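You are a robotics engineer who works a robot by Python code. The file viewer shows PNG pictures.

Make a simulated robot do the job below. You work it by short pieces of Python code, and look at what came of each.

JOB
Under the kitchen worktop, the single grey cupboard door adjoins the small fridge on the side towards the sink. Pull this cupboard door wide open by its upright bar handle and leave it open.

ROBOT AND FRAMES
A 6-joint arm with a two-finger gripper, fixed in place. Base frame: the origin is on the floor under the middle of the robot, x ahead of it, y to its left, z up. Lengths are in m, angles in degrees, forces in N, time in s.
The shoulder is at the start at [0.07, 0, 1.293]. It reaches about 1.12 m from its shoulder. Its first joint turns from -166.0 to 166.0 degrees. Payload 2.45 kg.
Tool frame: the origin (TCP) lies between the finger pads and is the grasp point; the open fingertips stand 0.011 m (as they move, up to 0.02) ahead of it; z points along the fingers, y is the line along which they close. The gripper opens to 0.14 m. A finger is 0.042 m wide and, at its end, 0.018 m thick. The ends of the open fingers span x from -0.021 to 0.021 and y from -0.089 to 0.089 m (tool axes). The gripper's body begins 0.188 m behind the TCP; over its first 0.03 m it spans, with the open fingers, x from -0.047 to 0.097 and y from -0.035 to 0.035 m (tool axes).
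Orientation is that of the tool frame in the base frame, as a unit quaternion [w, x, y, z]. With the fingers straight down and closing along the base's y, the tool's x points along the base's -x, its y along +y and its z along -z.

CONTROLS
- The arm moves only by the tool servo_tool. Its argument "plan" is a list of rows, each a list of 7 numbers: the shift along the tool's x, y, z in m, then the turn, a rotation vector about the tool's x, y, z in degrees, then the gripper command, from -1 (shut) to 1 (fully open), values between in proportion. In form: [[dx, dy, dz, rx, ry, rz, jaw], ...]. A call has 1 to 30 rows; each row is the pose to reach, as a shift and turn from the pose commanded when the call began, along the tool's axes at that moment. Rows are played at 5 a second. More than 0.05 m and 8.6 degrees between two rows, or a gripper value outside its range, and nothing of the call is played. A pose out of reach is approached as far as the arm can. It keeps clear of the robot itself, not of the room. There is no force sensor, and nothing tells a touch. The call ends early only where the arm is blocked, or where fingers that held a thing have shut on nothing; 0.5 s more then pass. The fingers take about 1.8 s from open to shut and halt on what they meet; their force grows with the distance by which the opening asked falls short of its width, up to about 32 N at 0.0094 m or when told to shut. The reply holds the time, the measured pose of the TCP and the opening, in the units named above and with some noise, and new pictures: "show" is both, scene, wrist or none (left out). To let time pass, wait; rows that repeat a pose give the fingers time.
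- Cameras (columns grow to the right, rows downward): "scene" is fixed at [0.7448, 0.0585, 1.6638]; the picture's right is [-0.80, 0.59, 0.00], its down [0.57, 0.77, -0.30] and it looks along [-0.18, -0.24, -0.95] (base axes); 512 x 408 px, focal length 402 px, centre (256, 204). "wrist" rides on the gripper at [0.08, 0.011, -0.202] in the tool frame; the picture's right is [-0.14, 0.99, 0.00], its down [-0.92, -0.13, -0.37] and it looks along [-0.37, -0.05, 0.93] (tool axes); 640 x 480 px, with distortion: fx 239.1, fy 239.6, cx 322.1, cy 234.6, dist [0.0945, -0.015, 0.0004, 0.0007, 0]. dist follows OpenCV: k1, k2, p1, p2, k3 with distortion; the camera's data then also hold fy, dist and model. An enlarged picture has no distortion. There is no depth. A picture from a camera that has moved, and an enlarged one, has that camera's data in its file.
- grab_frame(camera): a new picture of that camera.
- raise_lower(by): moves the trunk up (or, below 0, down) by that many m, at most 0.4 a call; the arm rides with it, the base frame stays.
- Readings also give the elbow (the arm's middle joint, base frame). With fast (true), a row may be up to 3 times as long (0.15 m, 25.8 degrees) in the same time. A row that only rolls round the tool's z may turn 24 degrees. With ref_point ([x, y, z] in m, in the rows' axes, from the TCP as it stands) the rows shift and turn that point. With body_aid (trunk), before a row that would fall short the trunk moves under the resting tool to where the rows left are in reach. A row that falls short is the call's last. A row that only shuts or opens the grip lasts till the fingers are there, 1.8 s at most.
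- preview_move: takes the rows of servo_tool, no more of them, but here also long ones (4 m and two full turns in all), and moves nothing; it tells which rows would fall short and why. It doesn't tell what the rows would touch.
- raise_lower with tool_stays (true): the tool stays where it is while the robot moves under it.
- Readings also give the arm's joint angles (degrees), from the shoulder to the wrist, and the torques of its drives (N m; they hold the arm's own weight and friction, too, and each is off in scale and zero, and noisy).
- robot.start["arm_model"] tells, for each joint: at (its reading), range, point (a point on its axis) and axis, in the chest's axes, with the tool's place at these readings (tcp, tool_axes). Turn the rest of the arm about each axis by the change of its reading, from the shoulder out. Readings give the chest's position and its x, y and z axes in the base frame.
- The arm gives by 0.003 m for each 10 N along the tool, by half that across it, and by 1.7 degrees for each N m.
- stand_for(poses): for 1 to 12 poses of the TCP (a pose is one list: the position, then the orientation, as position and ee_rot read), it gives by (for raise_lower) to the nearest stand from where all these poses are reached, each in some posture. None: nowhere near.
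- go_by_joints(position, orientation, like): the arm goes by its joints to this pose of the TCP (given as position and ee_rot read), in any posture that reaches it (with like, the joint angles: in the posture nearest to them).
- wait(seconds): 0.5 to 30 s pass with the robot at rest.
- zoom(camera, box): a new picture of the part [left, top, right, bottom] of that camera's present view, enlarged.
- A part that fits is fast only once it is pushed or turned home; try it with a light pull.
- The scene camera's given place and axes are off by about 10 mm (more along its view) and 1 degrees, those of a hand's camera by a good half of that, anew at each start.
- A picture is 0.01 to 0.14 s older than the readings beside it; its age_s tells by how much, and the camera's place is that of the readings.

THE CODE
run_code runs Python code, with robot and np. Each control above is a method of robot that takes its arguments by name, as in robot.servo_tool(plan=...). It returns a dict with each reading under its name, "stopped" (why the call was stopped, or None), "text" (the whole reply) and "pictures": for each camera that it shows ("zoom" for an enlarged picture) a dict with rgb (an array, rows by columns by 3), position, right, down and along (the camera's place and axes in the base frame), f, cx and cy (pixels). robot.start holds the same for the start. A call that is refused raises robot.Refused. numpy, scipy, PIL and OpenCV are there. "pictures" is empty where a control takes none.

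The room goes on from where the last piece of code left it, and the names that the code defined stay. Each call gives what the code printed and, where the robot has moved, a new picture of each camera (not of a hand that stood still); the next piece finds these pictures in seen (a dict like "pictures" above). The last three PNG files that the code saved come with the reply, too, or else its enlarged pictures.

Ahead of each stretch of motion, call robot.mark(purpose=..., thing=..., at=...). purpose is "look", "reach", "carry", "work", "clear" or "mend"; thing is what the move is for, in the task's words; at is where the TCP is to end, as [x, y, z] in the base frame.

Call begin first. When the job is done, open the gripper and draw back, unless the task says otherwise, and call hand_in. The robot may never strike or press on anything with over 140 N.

Request:
begin()

```text
The code runs in /workdir/runs/start0.
t: 0.0
position: [0.41, 0.2199, 0.9505]
ee_rot: [0.0, 0.0, 1.0, 0.001]
opening: 0.1398
joint angles: [-32.8, 31.9, 0.0, 131.0, 0.0, 17.1, 32.7]
joint torques: [-1.91, -19.64, 0.62, -3.1, -0.13, -0.01, -0.08]
elbow: [0.2819, 0.1376, 1.6245]
trunk travel left (down, up): [-0.103, 0.127]
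chest position: [0.0406, -0.0011, 1.294]
chest axes: [[1.0, 0.0004, 0.0], [-0.0004, 1.0, 0.0], [0.0, 0.0, 1.0]]
at 0 s; pictures: scene, wrist
```

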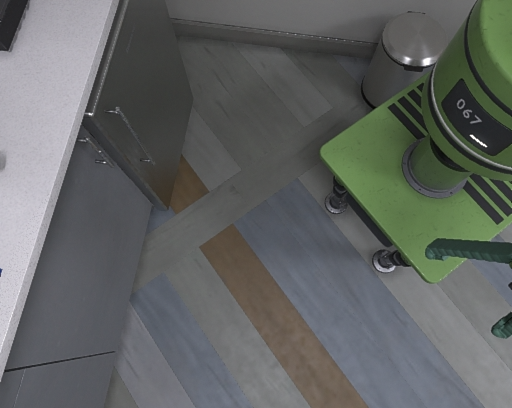

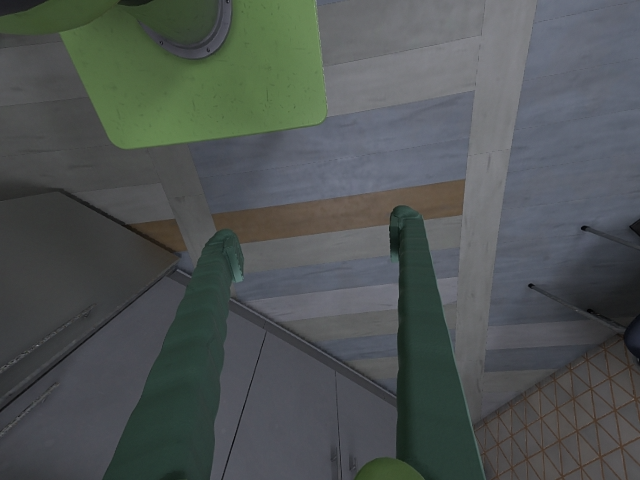

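```python
import json
from PIL import Image
s=robot.start
for k,v in s.items():
    if k!='pictures': print(k,v)
for c,p in s['pictures'].items():
    print(c,{k:v for k,v in p.items() if k!='rgb'})
Image.fromarray(s['pictures']['scene']['rgb']).resize((1536,1224),Image.LANCZOS).save('scene0.png')
Image.fromarray(s['pictures']['wrist']['rgb']).resize((1600,1200),Image.LANCZOS).save('wrist0.png')
z=robot.zoom(camera='scene',box=[50,80,190,220])
print(z['text'])
zs=z['pictures']['zoom']
print({k:v for k,v in zs.items() if k!='rgb'},zs['rgb'].shape)
Image.fromarray(zs['rgb']).save('z0.png')
```

```text
stopped None
text t: 0.0
position: [0.41, 0.2199, 0.9505]
ee_rot: [0.0, 0.0, 1.0, 0.001]
opening: 0.1398
joint angles: [-32.8, 31.9, 0.0, 131.0, 0.0, 17.1, 32.7]
joint torques: [-1.91, -19.64, 0.62, -3.1, -0.13, -0.01, -0.08]
elbow: [0.2819, 0.1376, 1.6245]
trunk travel left (down, up): [-0.103, 0.127]
chest position: [0.0406, -0.0011, 1.294]
chest axes: [[1.0, 0.0004, 0.0], [-0.0004, 1.0, 0.0], [0.0, 0.0, 1.0]]
t 0.0
position [0.41, 0.2199, 0.9505]
ee_rot [0.0, 0.0, 1.0, 0.001]
opening 0.1398
joint angles [-32.8, 31.9, 0.0, 131.0, 0.0, 17.1, 32.7]
joint torques [-1.91, -19.64, 0.62, -3.1, -0.13, -0.01, -0.08]
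elbow [0.2819, 0.1376, 1.6245]
trunk travel left (down, up) [-0.103, 0.127]
chest position [0.0406, -0.0011, 1.294]
chest axes [[1.0, 0.0004, 0.0], [-0.0004, 1.0, 0.0], [0.0, 0.0, 1.0]]
arm_model {'at': [-32.76, 31.86, 0.0, 130.99, 0.0, 17.15, 32.74], 'range': [[-164.0, 164.0], [-84.0, 118.0], [0.0, 0.0], [2.0, 147.0], [-164.0, 164.0], [-115.0, 115.0], [-172.0, 172.0]], 'point': [[0.03, 0.0, -0.175], [0.03, 0.0, 0.0], [0.0854, 0.0357, 0.106], [0.2433, 0.1373, 0.3322], [0.3059, 0.1776, 0.2266], [0.3706, 0.2192, -0.023], [0.3706, 0.2192, -0.093]], 'axis': [[0.0, 0.0, -1.0], [-0.5412, 0.8409, 0.0], [0.0, 0.0, 0.0], [-0.5412, 0.8409, 0.0], [0.2479, 0.1595, -0.9556], [-0.5412, 0.8409, 0.0], [0.0, 0.0, -1.0]], 'slides': [False, False, False, False, False, False, False], 'tcp': [0.3706, 0.2192, -0.343], 'tool_axes': [[-1.0, -0.0004, 0.0], [-0.0004, 1.0, 0.0], [0.0, 0.0, -1.0]]}
scene {'position': array([0.7448, 0.0585, 1.6638]), 'right': array([-0.8039,  0.5947,  0.    ]), 'down': array([ 0.5665,  0.7658, -0.3043]), 'along': array([-0.181 , -0.2446, -0.9526]), 'f': 402.3, 'cx': 256.0, 'cy': 204.0, 'age_s': 0.107}
wrist {'position': array([0.3283, 0.23  , 1.1514]), 'right': array([0.1365, 0.9906, 0.    ]), 'down': array([ 0.9212, -0.127 ,  0.368 ]), 'along': array([ 0.3645, -0.0502, -0.9299]), 'f': 239.1, 'cx': 322.1, 'cy': 234.6, 'fy': 239.6, 'dist': array([ 0.0945, -0.015 ,  0.0004,  0.0007,  0.    ]), 'model': 'radial', 'age_s': 0.132}
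2.91 times; it has an f, cx and cy of its own
{'position': array([0.7448, 0.0585, 1.6638]), 'right': array([-0.8039,  0.5947,  0.    ]), 'down': array([ 0.5665,  0.7658, -0.3043]), 'along': array([-0.181 , -0.2446, -0.9526]), 'f': 1172.3, 'cx': 652.3, 'cy': 361.4, 'age_s': 0.107} (408, 512, 3)
at 0 s; pictures: scene0.png, wrist0.png, z0.png
```

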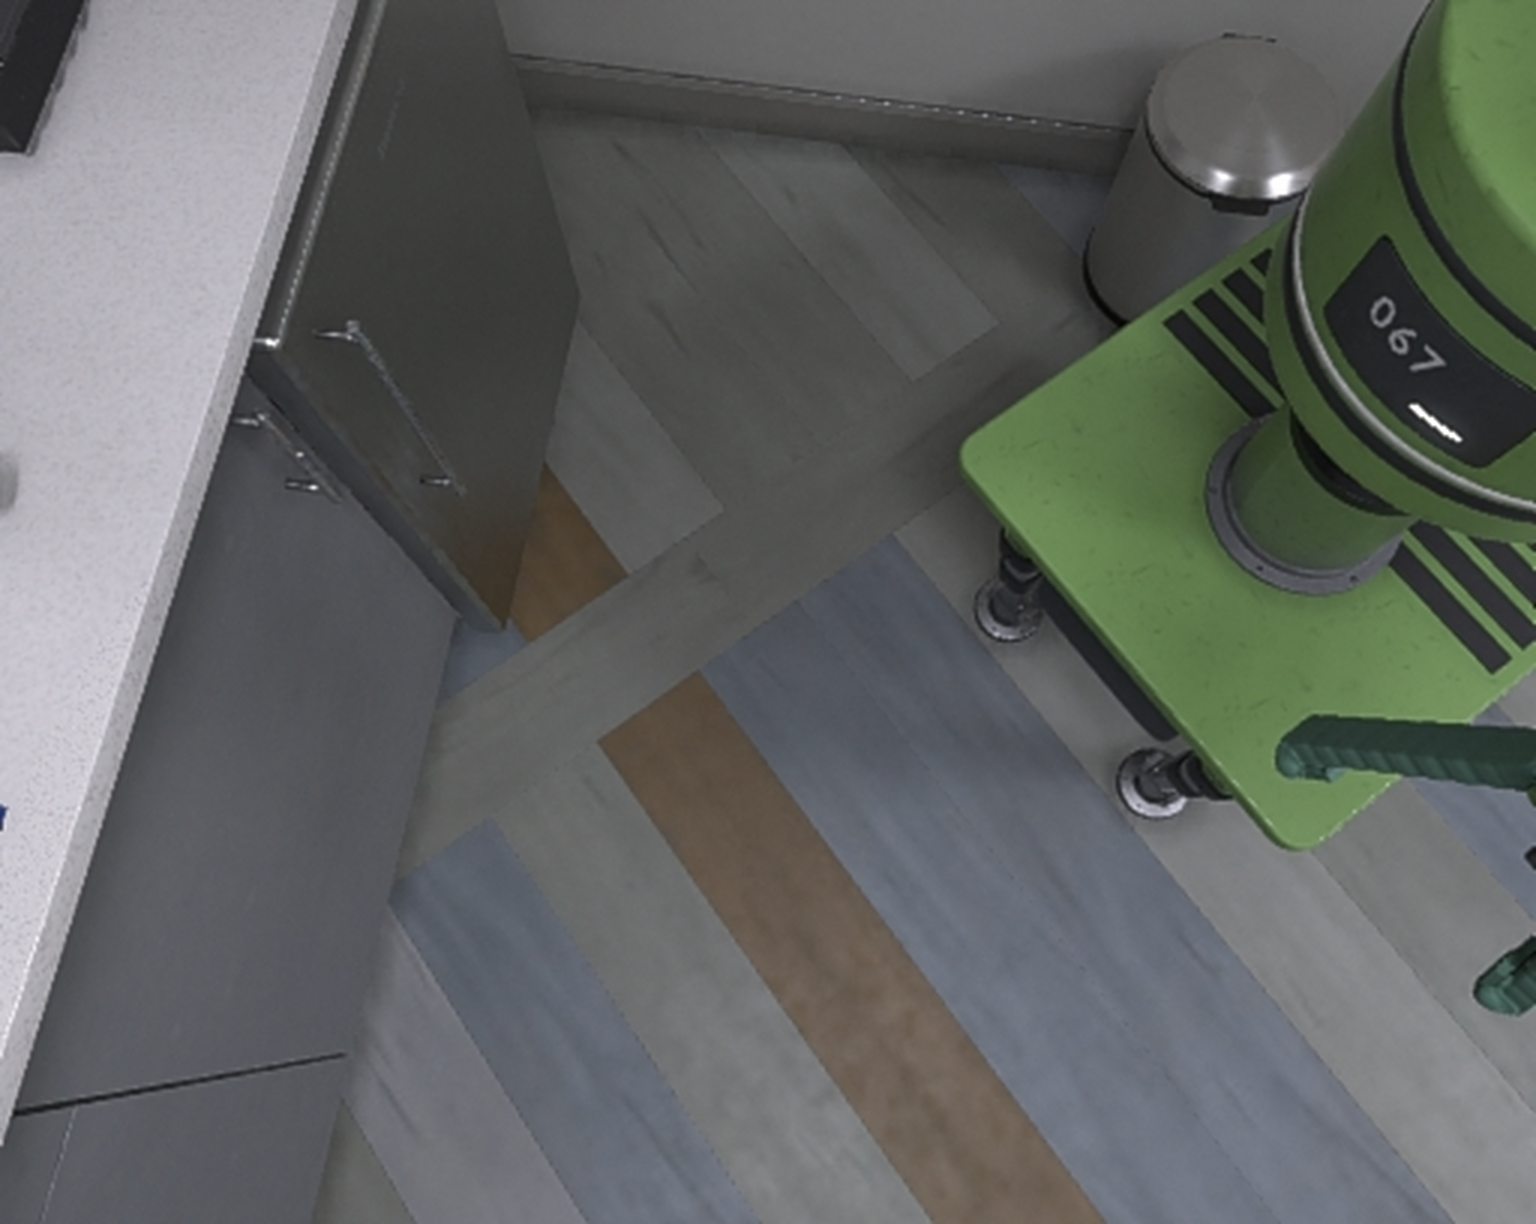

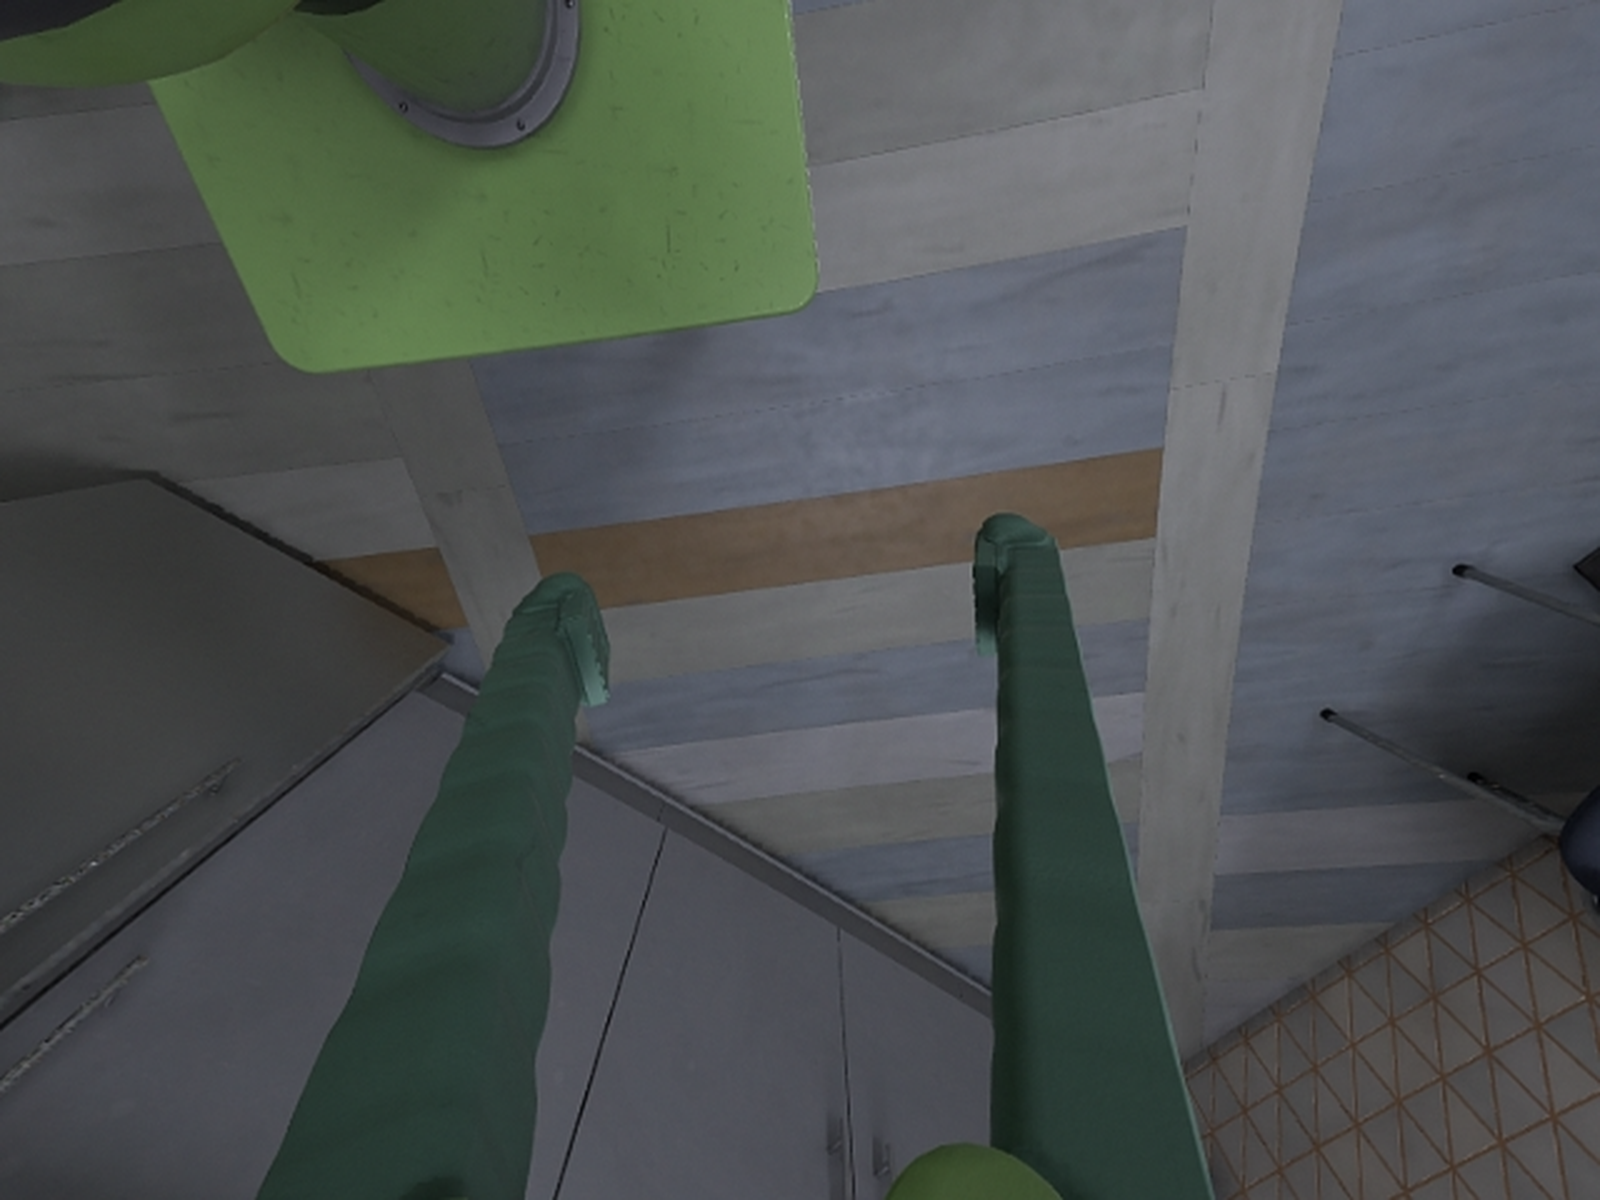

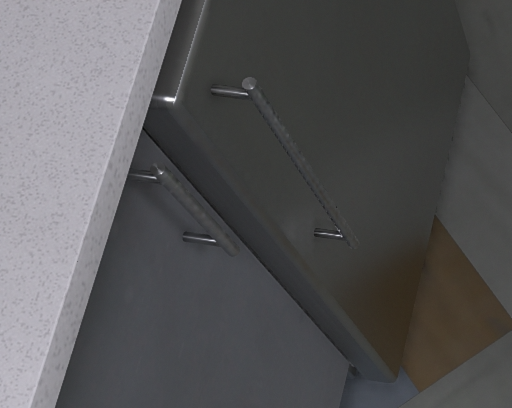

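```python
def Z(cam,box,name,scale=2):
    z=robot.zoom(camera=cam,box=box)['pictures']['zoom']
    im=Image.fromarray(z['rgb'])
    a=np.array(im).astype(float)
    lo,hi=np.percentile(a,0.5),np.percentile(a,99.5)
    a=np.clip((a-lo)/(hi-lo),0,1)**0.7*255
    Image.fromarray(a.astype(np.uint8)).resize((im.width*scale,im.height*scale),Image.BICUBIC).save(name)
    print(name,{k:v for k,v in z.items() if k!='rgb'},z['rgb'].shape)
    return z
zA=Z('scene',[60,115,145,183],'zA.png')
zB=Z('wrist',[0,350,133,450],'zB.png')
zC=Z('wrist',[0,230,280,440],'zC.png')
```

```text
zA.png {'position': array([0.7448, 0.0585, 1.6638]), 'right': array([-0.8039,  0.5947,  0.    ]), 'down': array([ 0.5665,  0.7658, -0.3043]), 'along': array([-0.181 , -0.2446, -0.9526]), 'f': 2413.6, 'cx': 1177.0, 'cy': 534.0, 'age_s': 0.107} (408, 512, 3)
zB.png {'position': array([0.3283, 0.23  , 1.1514]), 'right': array([0.1365, 0.9906, 0.    ]), 'down': array([ 0.9212, -0.127 ,  0.368 ]), 'along': array([ 0.3645, -0.0502, -0.9299]), 'f': 1227.1, 'cx': 1507.6, 'cy': -530.2, 'age_s': 0.132} (480, 640, 3)
zC.png {'position': array([0.3283, 0.23  , 1.1514]), 'right': array([0.1365, 0.9906, 0.    ]), 'down': array([ 0.9212, -0.127 ,  0.368 ]), 'along': array([ 0.3645, -0.0502, -0.9299]), 'f': 578.9, 'cx': 721.1, 'cy': 10.9, 'age_s': 0.132} (480, 640, 3)
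at 0 s; pictures: zA.png, zB.png, zC.png
```

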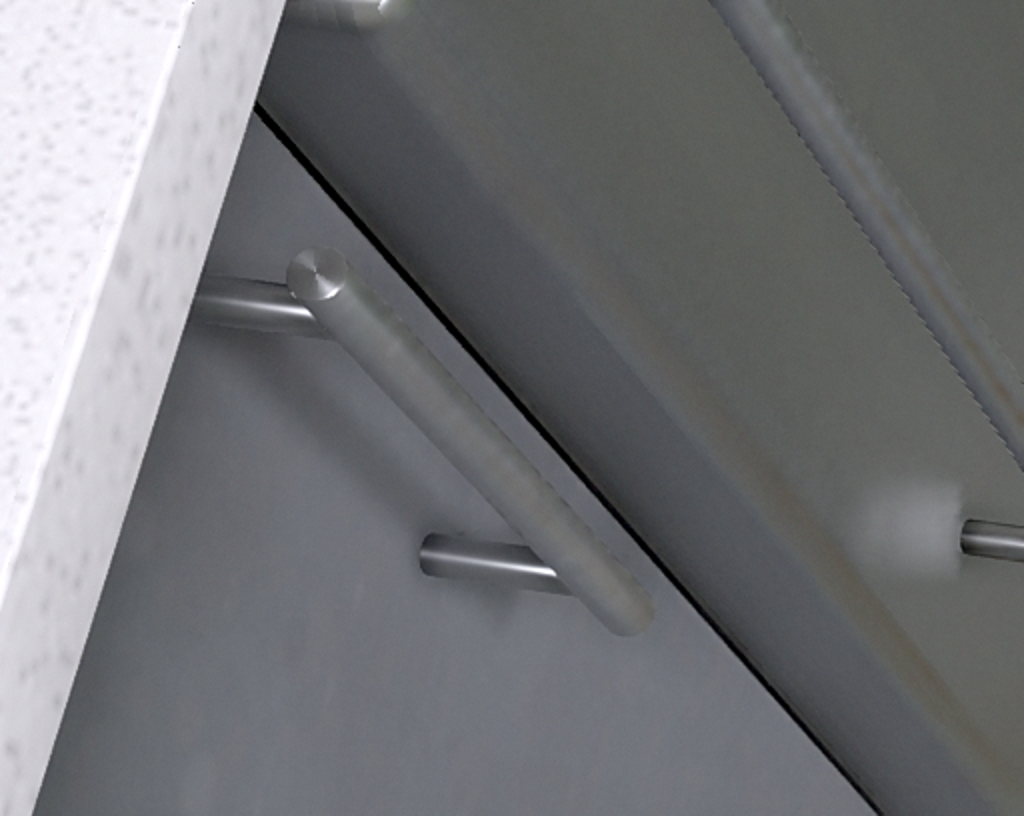

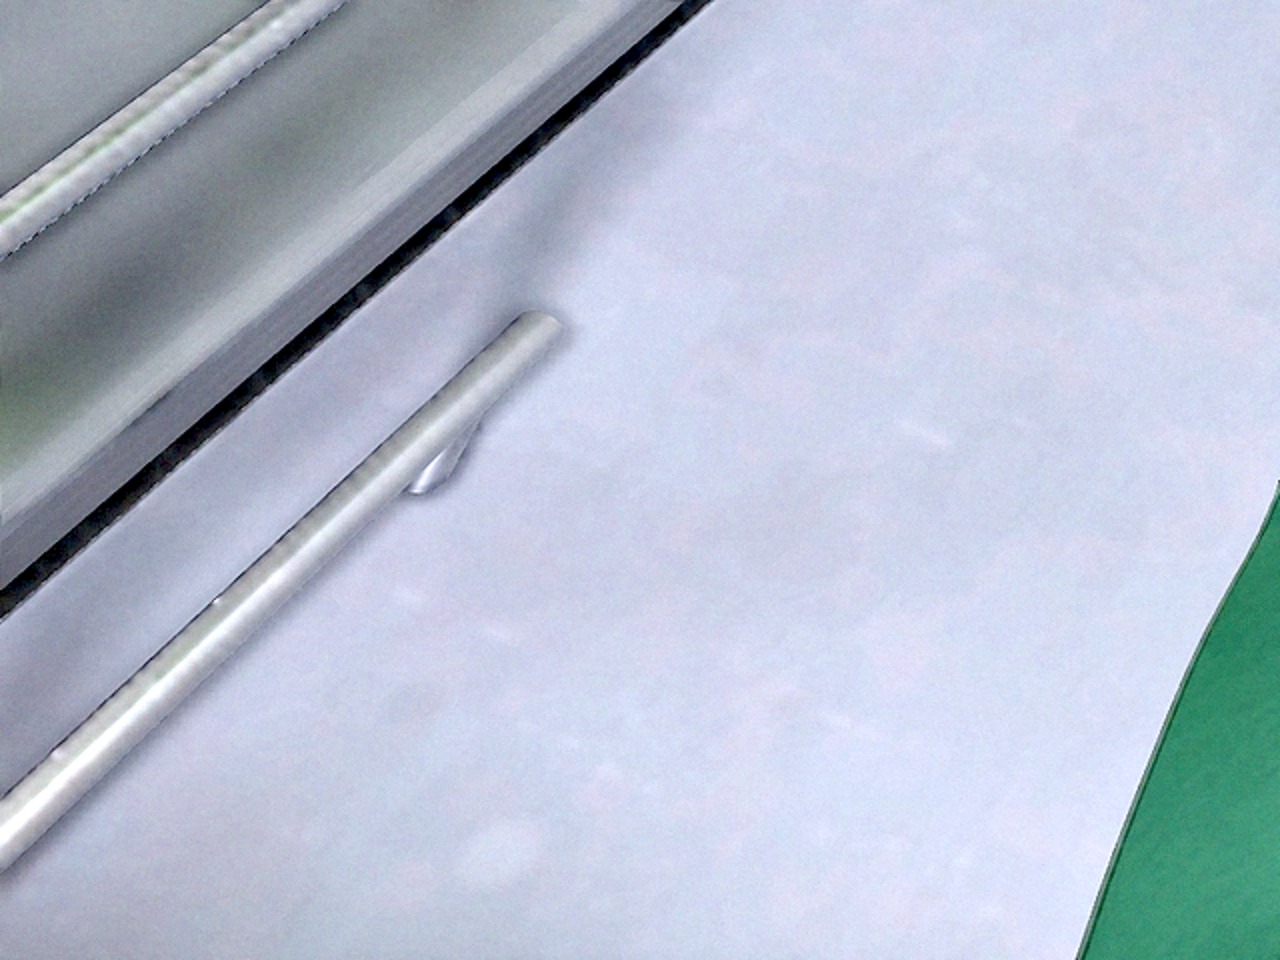

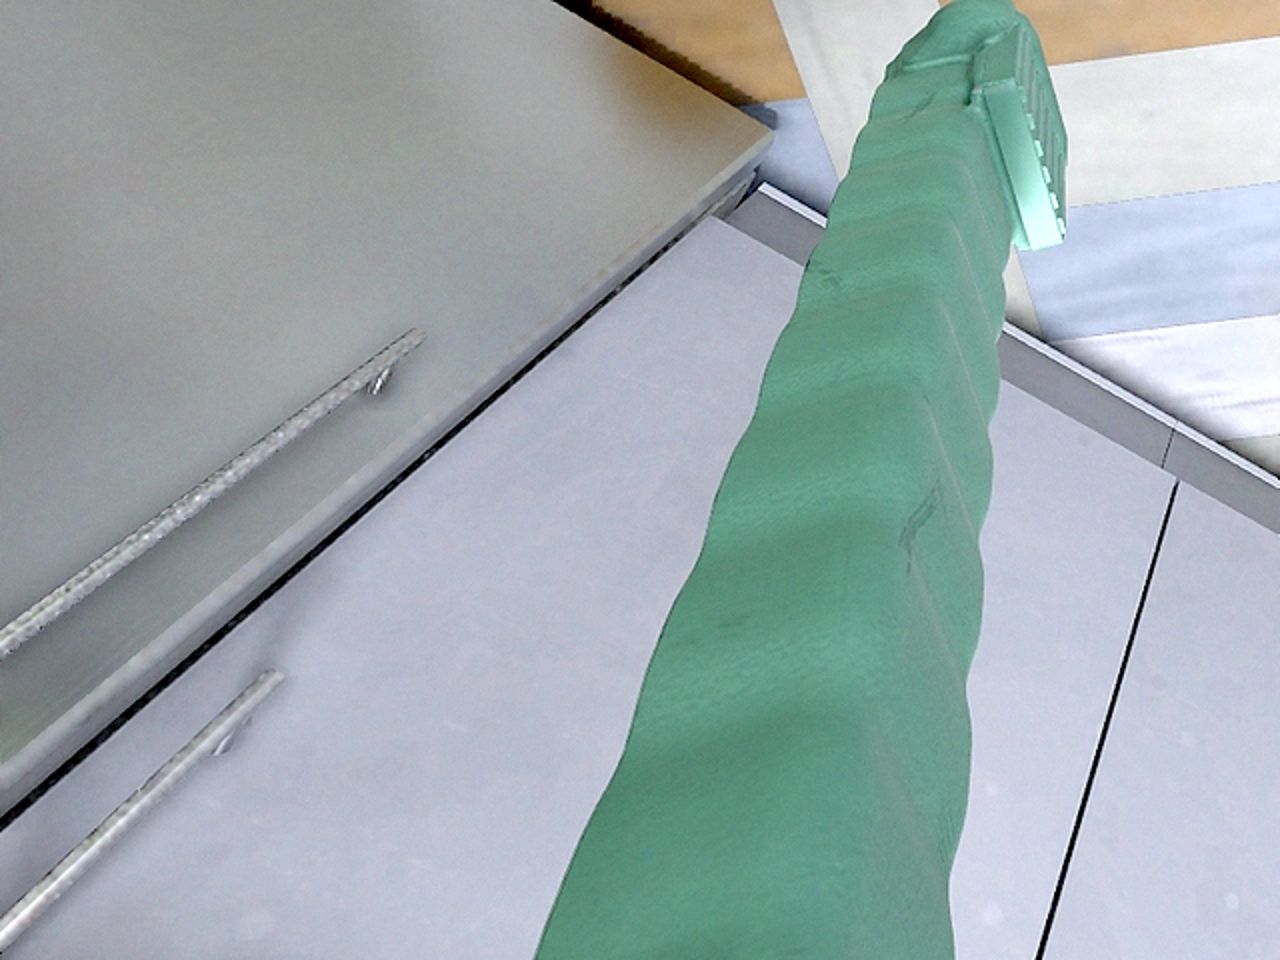

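```python
import cv2
np.set_printoptions(precision=4,suppress=True)
def ray(c,u,v):
    if 'dist' in c and c['dist'] is not None:
        K=np.array([[c['f'],0,c['cx']],[0,c.get('fy',c['f']),c['cy']],[0,0,1]])
        x,y=cv2.undistortPointsIter(np.array([[[u,v]]],float),K,np.array(c['dist'],float),None,None,(3,100,1e-9))[0,0]
    else:
        x=(u-c['cx'])/c['f'];y=(v-c['cy'])/c['f']
    d=x*c['right']+y*c['down']+c['along']
    return np.array(c['position']),d/np.linalg.norm(d)
def tri(*rs):
    A=np.zeros((3,3));b=np.zeros(3)
    for p,d in rs:
        M=np.eye(3)-np.outer(d,d);A+=M;b+=M@p
    X=np.linalg.solve(A,b)
    return X,[round(float(np.linalg.norm(np.cross(X-p,d))),4) for p,d in rs]
def atz(r,z):
    p,d=r;return p+d*(z-p[2])/d[2]
S0=s['pictures']['scene'];W0=s['pictures']['wrist']
print('handle bottom',tri(ray(zA,626/2,608/2),ray(zB,540/2,328/2)))
print('lower post foot',tri(ray(zA,428/2,555/2),ray(zB,422/2,482/2)))
print('door bottom free corner',tri(ray(S0,456/3,617/3),ray(zC,712/2,215/2)))
print('door bottom hinge corner',tri(ray(S0,345/3,1055/3),ray(zC,1177/2,482/2)))
print('fridge bottom corner',tri(ray(S0,505/3,629/3),ray(zC,772/2,135/2)))
print('fridge bottom far corner',tri(ray(S0,579/3,293/3),ray(W0,150/2.5,477/2.5)))
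print('fridge handle bottom',tri(ray(S0,461/3,491/3),ray(zC,418/2,335/2)))
print('floor pts', atz(ray(S0,699/3,671/3),0),atz(ray(W0,530/2.5,537/2.5),0))
print('floor pts', atz(ray(S0,627/3,574/3),0),atz(ray(W0,438/2.5,547/2.5),0))
print('floor pts', atz(ray(S0,526/3,641/3),0),atz(ray(zC,807/2,97/2),0))
print('floor pts', atz(ray(S0,722/3,510/3),0),atz(ray(W0,402/2.5,458/2.5),0))
zD=Z('scene',[0,290,148,408],'zD.png')
zE=Z('scene',[110,160,210,240],'zE.png')
zF=Z('wrist',[200,290,453,480],'zF.png')
```

```text
handle bottom (array([ 0.8048, -0.4952,  0.6897]), [0.0067, 0.0067])
lower post foot (array([ 0.831 , -0.5198,  0.7106]), [0.0059, 0.0059])
door bottom free corner (array([ 0.7951, -0.5381,  0.2045]), [0.0094, 0.0094])
door bottom hinge corner (array([ 1.1701, -0.1712,  0.2056]), [0.0063, 0.0063])
fridge bottom corner (array([ 0.756 , -0.5172,  0.1186]), [0.013, 0.013])
fridge bottom far corner (array([ 0.39  , -0.9047,  0.0817]), [0.0204, 0.0204])
fridge handle bottom (array([ 0.7088, -0.5288,  0.5037]), [0.0087, 0.0087])
floor pts [ 0.5602 -0.3562  0.    ] [ 0.6018 -0.3553  0.    ]
floor pts [ 0.5597 -0.5382  0.    ] [ 0.5989 -0.5338  0.    ]
floor pts [ 0.7341 -0.5403  0.    ] [ 0.7724 -0.535   0.    ]
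floor pts [ 0.389  -0.5374  0.    ] [ 0.4263 -0.5336  0.    ]
zD.png {'position': array([0.7448, 0.0585, 1.6638]), 'right': array([-0.8039,  0.5947,  0.    ]), 'down': array([ 0.5665,  0.7658, -0.3043]), 'along': array([-0.181 , -0.2446, -0.9526]), 'f': 1390.9, 'cx': 885.2, 'cy': -297.4, 'age_s': 0.107} (408, 512, 3)
zE.png {'position': array([0.7448, 0.0585, 1.6638]), 'right': array([-0.8039,  0.5947,  0.    ]), 'down': array([ 0.5665,  0.7658, -0.3043]), 'along': array([-0.181 , -0.2446, -0.9526]), 'f': 2051.6, 'cx': 745.6, 'cy': 224.4, 'age_s': 0.107} (408, 512, 3)
zF.png {'position': array([0.3283, 0.23  , 1.1514]), 'right': array([0.1365, 0.9906, 0.    ]), 'down': array([ 0.9212, -0.127 ,  0.368 ]), 'along': array([ 0.3645, -0.0502, -0.9299]), 'f': 622.1, 'cx': 309.5, 'cy': -115.1, 'age_s': 0.132} (480, 640, 3)
at 0 s; pictures: zD.png, zE.png, zF.png
```

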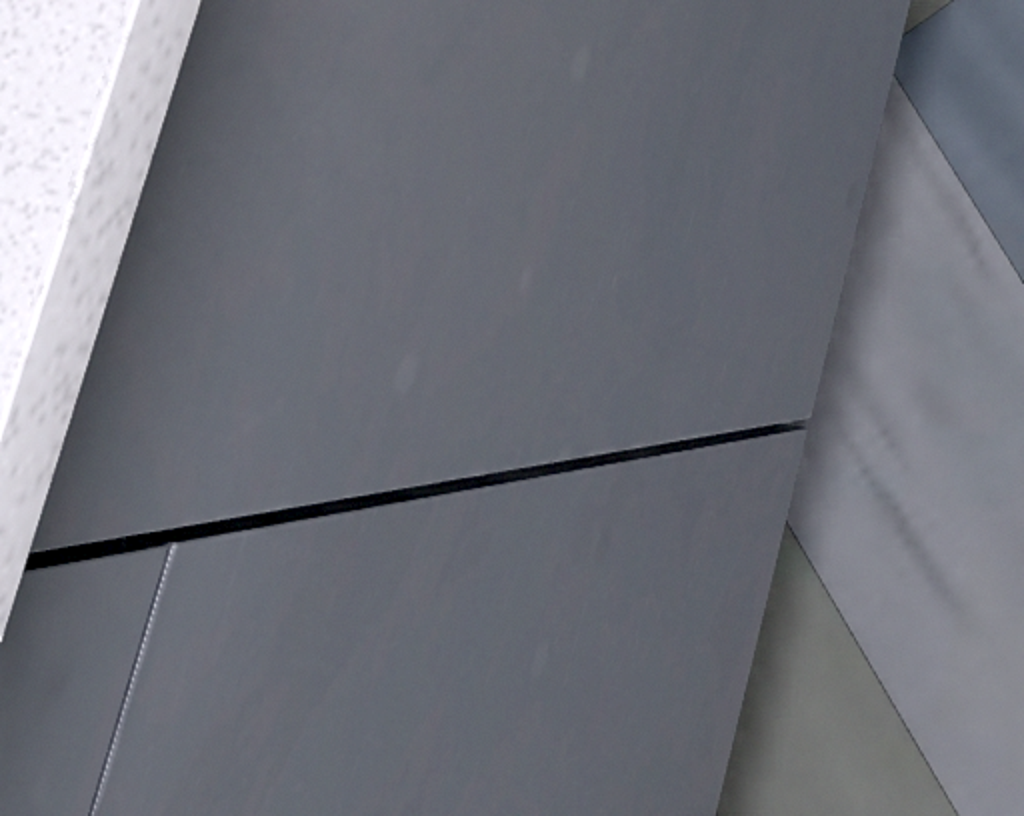

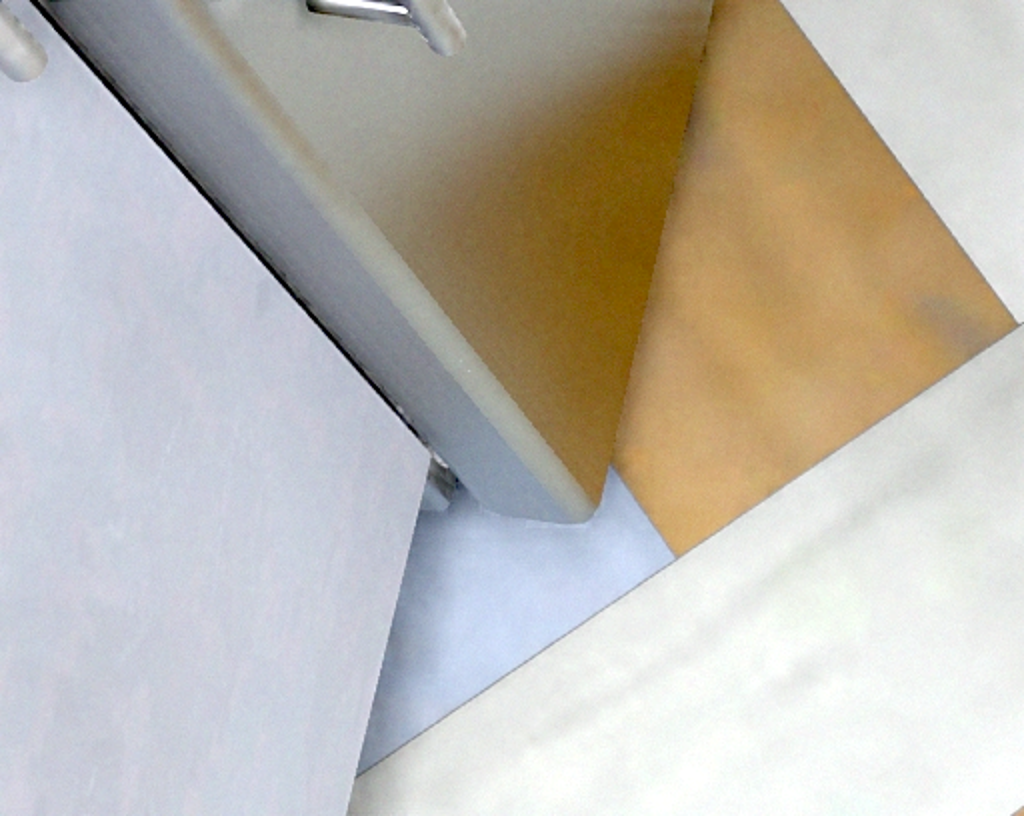

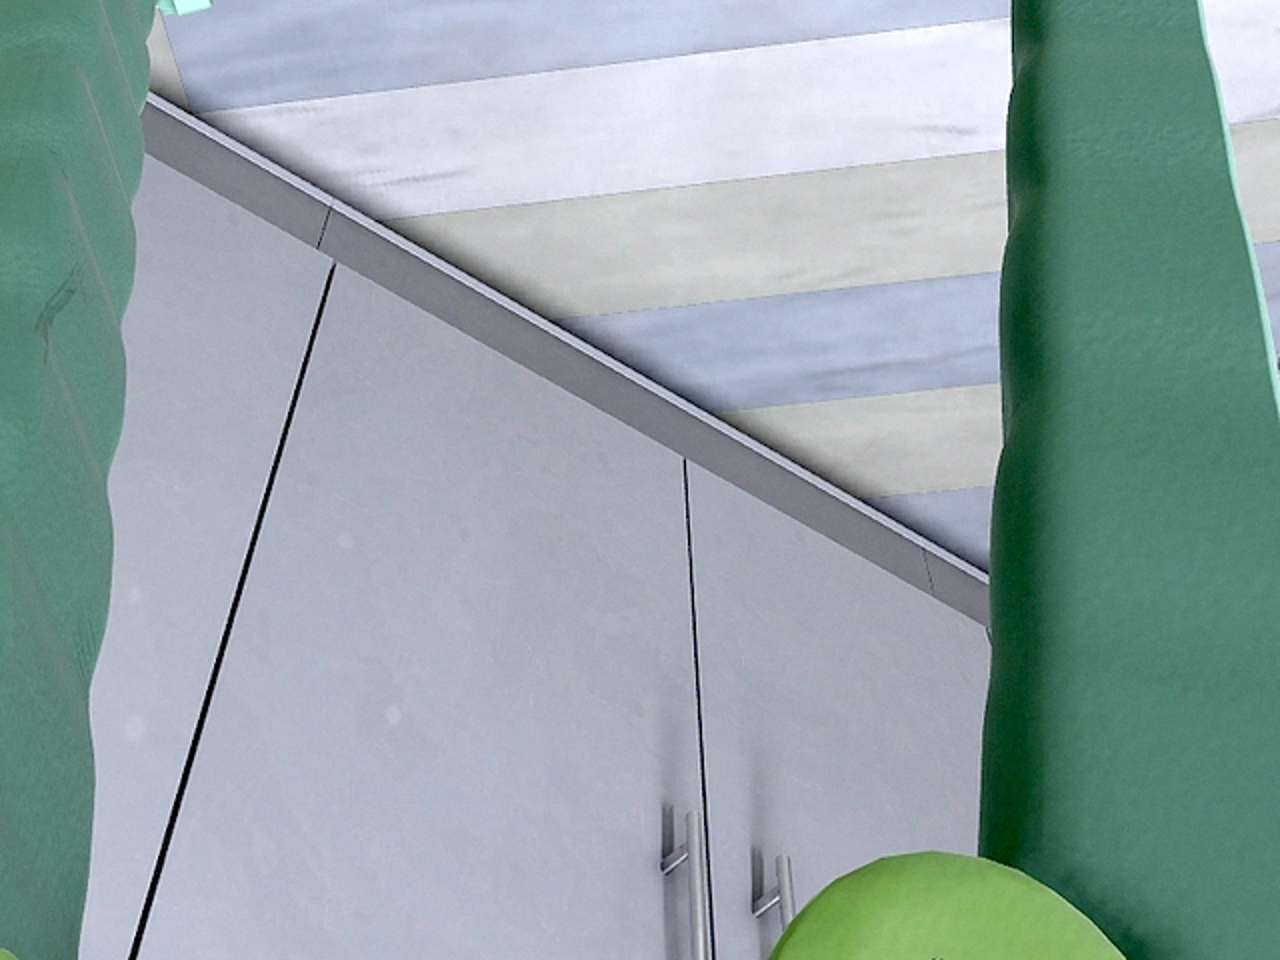

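```python
zG=Z('scene',[160,110,335,250],'zG.png')
zH=Z('wrist',[120,130,293,260],'zH.png')
zI=Z('scene',[300,110,512,350],'zI.png')
```

```text
zG.png {'position': array([0.7448, 0.0585, 1.6638]), 'right': array([-0.8039,  0.5947,  0.    ]), 'down': array([ 0.5665,  0.7658, -0.3043]), 'along': array([-0.181 , -0.2446, -0.9526]), 'f': 1172.3, 'cx': 280.8, 'cy': 273.9, 'age_s': 0.107} (408, 512, 3)
zH.png {'position': array([0.3283, 0.23  , 1.1514]), 'right': array([0.1365, 0.9906, 0.    ]), 'down': array([ 0.9212, -0.127 ,  0.368 ]), 'along': array([ 0.3645, -0.0502, -0.9299]), 'f': 897.3, 'cx': 733.5, 'cy': 384.9, 'age_s': 0.132} (480, 640, 3)
zI.png {'position': array([0.7448, 0.0585, 1.6638]), 'right': array([-0.8039,  0.5947,  0.    ]), 'down': array([ 0.5665,  0.7658, -0.3043]), 'along': array([-0.181 , -0.2446, -0.9526]), 'f': 683.9, 'cx': 76.8, 'cy': 159.8, 'age_s': 0.107} (408, 512, 3)
at 0 s; pictures: zG.png, zH.png, zI.png
```

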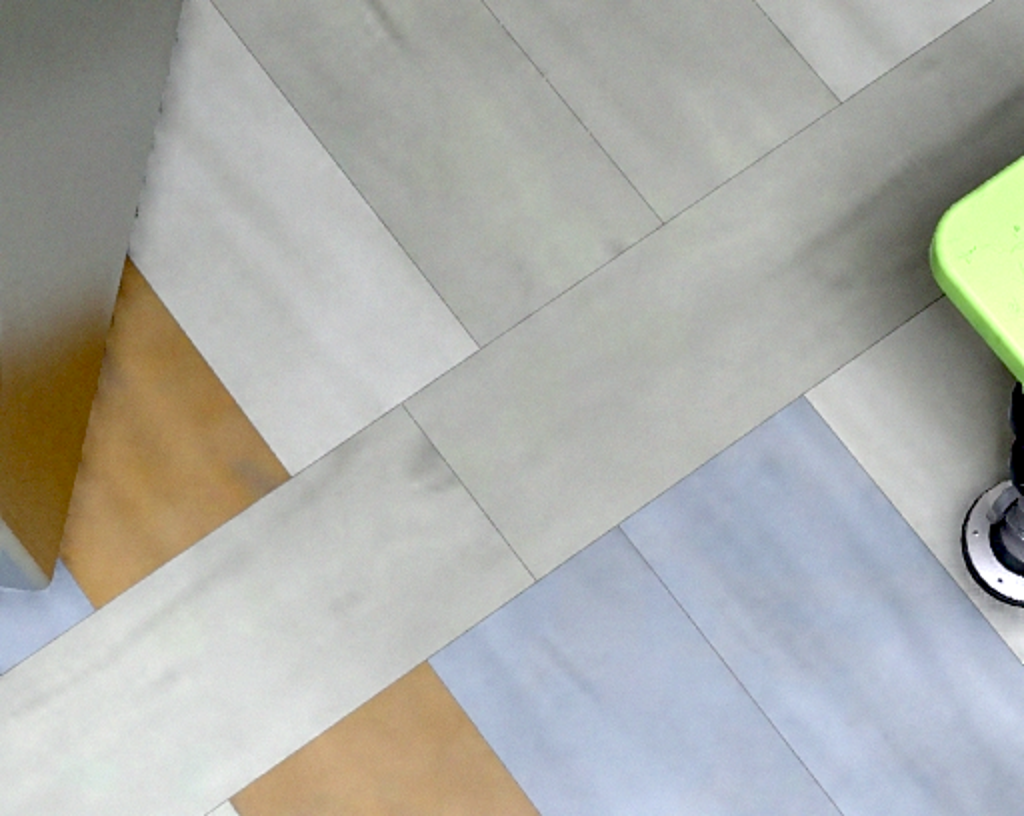

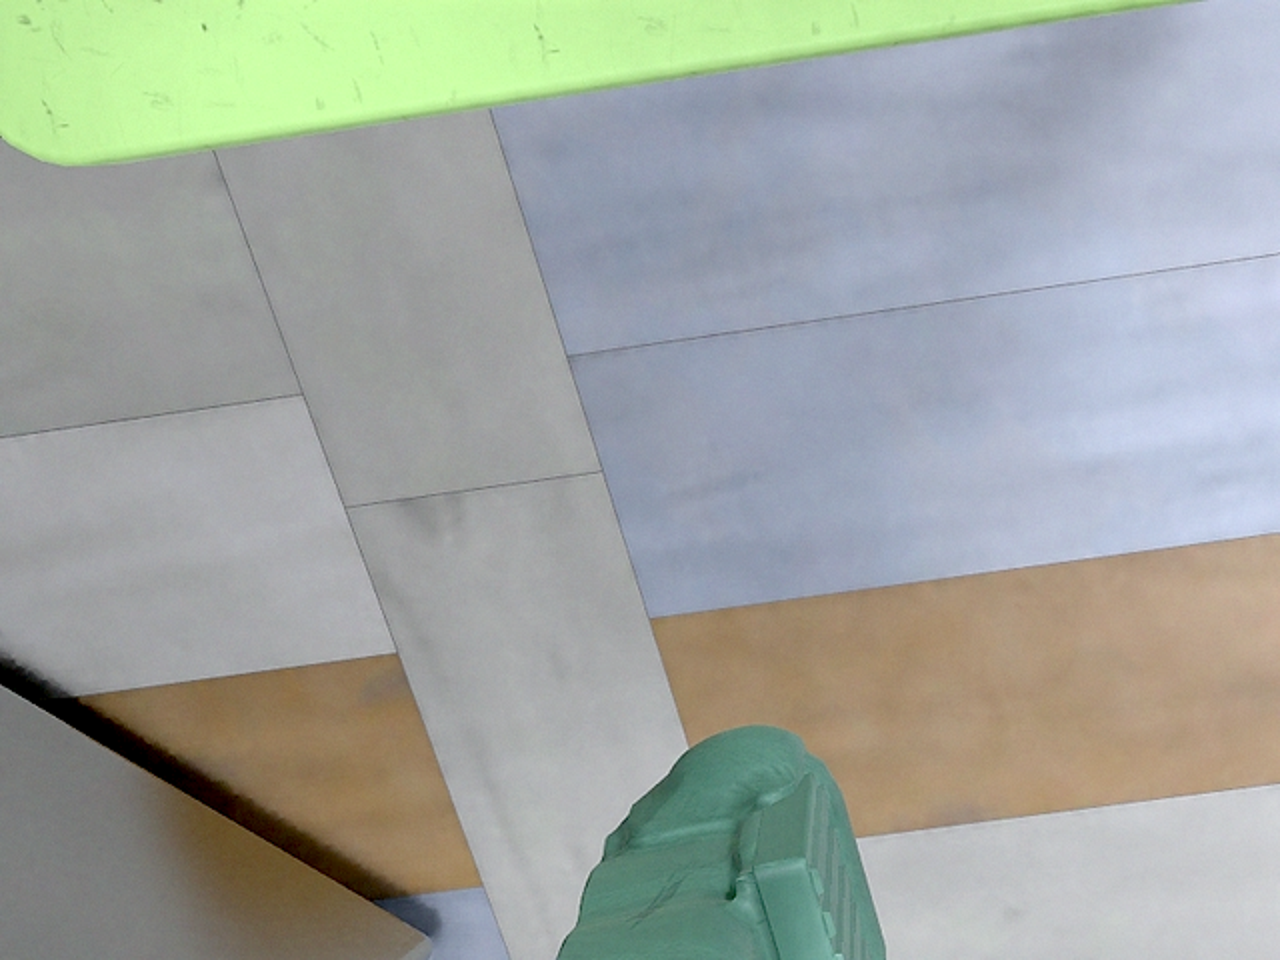

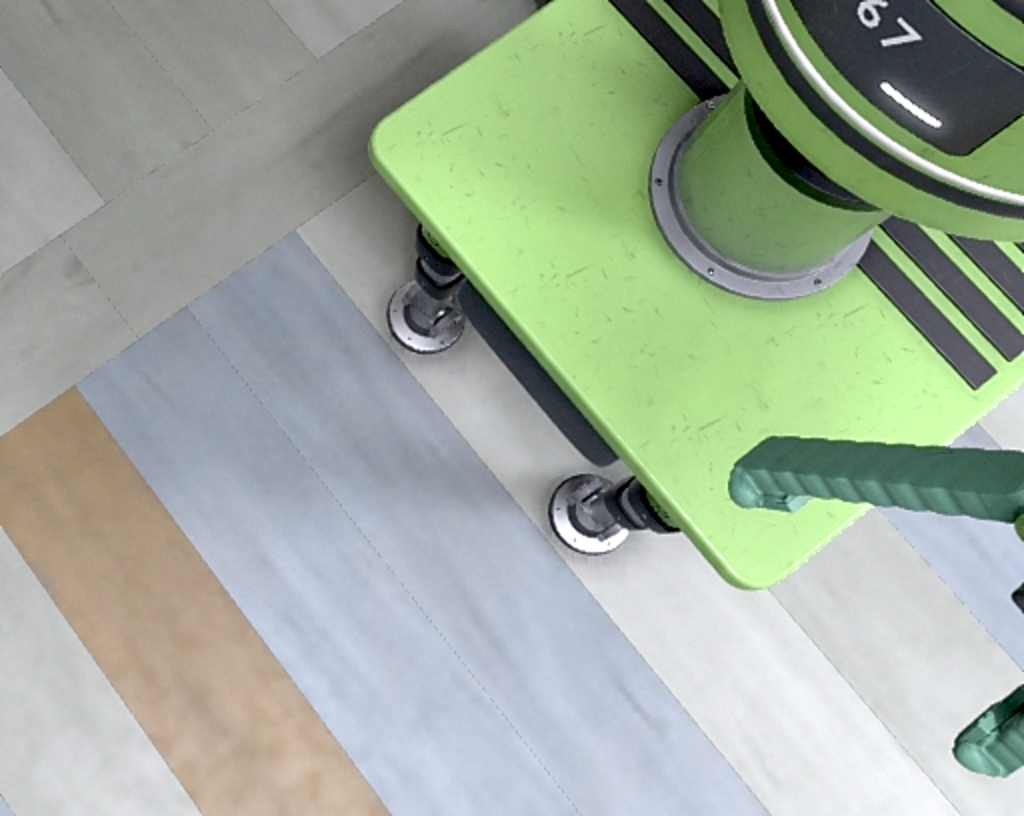

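```python
from scipy.optimize import least_squares
from scipy.spatial.transform import Rotation as Rot
def adj(c,dl):
    Rm=np.stack([c['right'],c['down'],c['along']],1)
    U,_,Vt=np.linalg.svd(Rm);Rm=U@Vt
    R2=Rm@Rot.from_rotvec(dl[:3]).as_matrix()
    o={k:v for k,v in c.items() if k!='rgb'}
    o['position']=np.array(c['position'])+Rm@dl[3:]
    o['right'],o['down'],o['along']=R2.T
    return o
def proj(c,X):
    d=np.array(X)-c['position']
    x=d@c['right']/(d@c['along']);y=d@c['down']/(d@c['along'])
    if c.get('dist') is not None:
        k1,k2,p1,p2,k3=c['dist'];r2=x*x+y*y;g=1+k1*r2+k2*r2**2+k3*r2**3
        x,y=x*g+2*p1*x*y+p2*(r2+2*x*x),y*g+p1*(r2+2*y*y)+2*p2*x*y
        return np.array([c['f']*x+c['cx'],c['fy']*y+c['cy']])
    return np.array([c['f']*x+c['cx'],c['f']*y+c['cy']])
floor=[((481,348),(302,395)),((402,404),(345,507)),((536,580),(602,471)),((619,525),(568,356)),((293,476),(397,653)),((427,659),(650,618)),((96,610),(483,886))]
def angres(r,X,sig):
    p,d=r;v=X-p;v/=np.linalg.norm(v);return np.cross(v,d)/sig
def vline(r,xy,sig):
    p,d=r;h=np.array([xy[0]-p[0],xy[1]-p[1],0]);n=np.cross(h,[0,0,1]);n/=np.linalg.norm(n);return [n@d/sig]
names=['hx','hy','hzb','hzt','fx','fy','gx','gy','zd','stand','zp']
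def res0(x):
    ds,dw=x[:6],x[6:12]
    hx,hy,hzb,hzt,fx,fy,gx,gy,zd,stand,zp=x[12:23]
    RS=lambda c,u,v,k=2:ray(adj(c,ds),u/k,v/k)
    RW=lambda c,u,v,k=2:ray(adj(c,dw),u/k,v/k)
    r=[ds[:3]/np.radians(0.7),ds[3:]/np.array([.007,.007,.012]),dw[:3]/np.radians(0.4),dw[3:]/0.004]
    for a,b in floor:
        r.append((atz(RS(zG,*a),0)-atz(RW(zH,*b),0))[:2]/0.002)
    t=np.array([gx-fx,gy-fy,0]);t/=np.linalg.norm(t);n=np.array([-t[1],t[0],0])
    Hb=np.array([hx,hy,hzb]);Ht=np.array([hx,hy,hzt]);Pf=np.array([hx,hy,zp])-n*stand
    r+=[angres(RS(zA,626,608),Hb,.001),angres(RW(zB,540,328),Hb,.0015),angres(RS(zA,317,273),Ht,.0005)]
    r+=[angres(RS(zA,428,555),Pf,.001),angres(RW(zB,422,482),Pf,.002)]
    F=np.array([fx,fy,zd]);G=np.array([gx,gy,zd])
    r+=[angres(RS(zE,430,455),F,.0007),angres(RW(zC,712,215),F,.001),angres(RS(zD,808,419),G,.0007),angres(RW(zF,332,260),G,.001)]
    r+=[vline(RS(zD,32,553),G,.0007),vline(RW(zF,129,958),G,.001),vline(RS(zA,255,110),F,.0007),vline(RW(zB,0,622),F,.001),vline(RW(zB,0,835),Hb,.001)]
    r+=[angres(RS(zI,740,489),np.array([.41,.2199-.079,.9425]),.006),angres(RS(zI,967,752),np.array([.41,.2199+.079,.9425]),.006)]
    return np.concatenate(r)
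x0=np.r_[np.zeros(12),.8,-.5,.69,.85,.79,-.54,1.17,-.17,.2,.035,.71]
o=least_squares(res0,x0,x_scale=0.01)
cov=np.linalg.inv(o.jac.T@o.jac);sd=np.sqrt(np.diag(cov))
print(o.cost,np.degrees(o.x[:3]),o.x[3:6],np.degrees(o.x[6:9]),o.x[9:12])
for n_,v,e in zip(names,o.x[12:],sd[12:]):print(n_,round(v,4),round(e,4))
print(o.fun.round(1))
X0=o.x.copy()
F=X0[16:18];G=X0[18:20];H=X0[12:14]
t=(G-F)/np.linalg.norm(G-F);n=np.array([-t[1],t[0]])
print('width',np.linalg.norm(G-F),'dir',np.degrees(np.arctan2(t[1],t[0])),'handle from edge',(H-F)@t,'out',(H-F)@n)
ds,dw=X0[:6],X0[6:12]
for nm,a,b in [('fridge corner',ray(adj(zE,ds),592/2,517/2),ray(adj(zH,dw),432/2,940/2)),('fr handle bottom',ray(adj(zE,ds),447/2,38/2),ray(adj(zC,dw),418/2,335/2)),('fridge far',ray(adj(S0,ds),579/3,293/3),ray(adj(W0,dw),150/2.5,477/2.5))]:
    P,e=tri(a,b);print(nm,P,e,(P[:2]-F)@t,(P[:2]-F)@n)
print('bar dia',60/2/2413.6*((np.array([*H,X0[15]])-adj(zA,ds)['position'])@adj(zA,ds)['along']))
```

```text
10.968367811920313 [-0.8625 -0.4218 -0.2356] [ 0.0047 -0.0063  0.0067] [0.753  0.1808 0.0057] [ 0.0039 -0.0047 -0.0055]
hx 0.8098 0.0059
hy -0.5012 0.006
hzb 0.6703 0.0037
hzt 0.8373 0.0038
fx 0.8048 0.0061
fy -0.5583 0.006
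gx 1.1899 0.0064
gy -0.1736 0.0059
zd 0.1503 0.0041
stand 0.0377 0.0019
zp 0.6896 0.0039
[-1.2 -0.6 -0.3  0.7 -0.9  0.6  1.9  0.5  0.   1.  -1.2 -1.4 -0.4  0.2
  0.3  0.3  0.1 -0.3 -0.4  0.2 -0.5  0.1 -0.1 -0.3  0.5 -0.2 -0.6  0.2
 -0.2  0.4  0.2  0.1 -0.   0.  -0.   0.4 -0.1  0.1 -0.2 -0.3  0.3 -0.5
  0.3 -0.2  0.6 -0.4  0.6  0.5 -0.2  0.2 -0.7  0.3 -0.7 -0.3  0.3  0.
  0.1 -0.  -1.2 -1.4  0.4 -0.1 -1.3 -0.4]
width 0.5443282213028401 dir 44.97128279929987 handle from edge 0.04383007044173647 out 0.036889868666077796
fridge corner [ 0.7697 -0.5413  0.0411] [0.0, 0.0] -0.012814944165711871 0.03688182591117049
fr handle bottom [ 0.7138 -0.5398  0.4738] [0.0001, 0.0001] -0.051313808887217954 0.07748285839782892
fridge far [ 0.3863 -0.9361  0.0222] [0.0036, 0.0036] -0.5630561460729132 0.02852235037916841
bar dia 0.011267101661625784
at 0 s; pictures: none, as the robot has not moved
```

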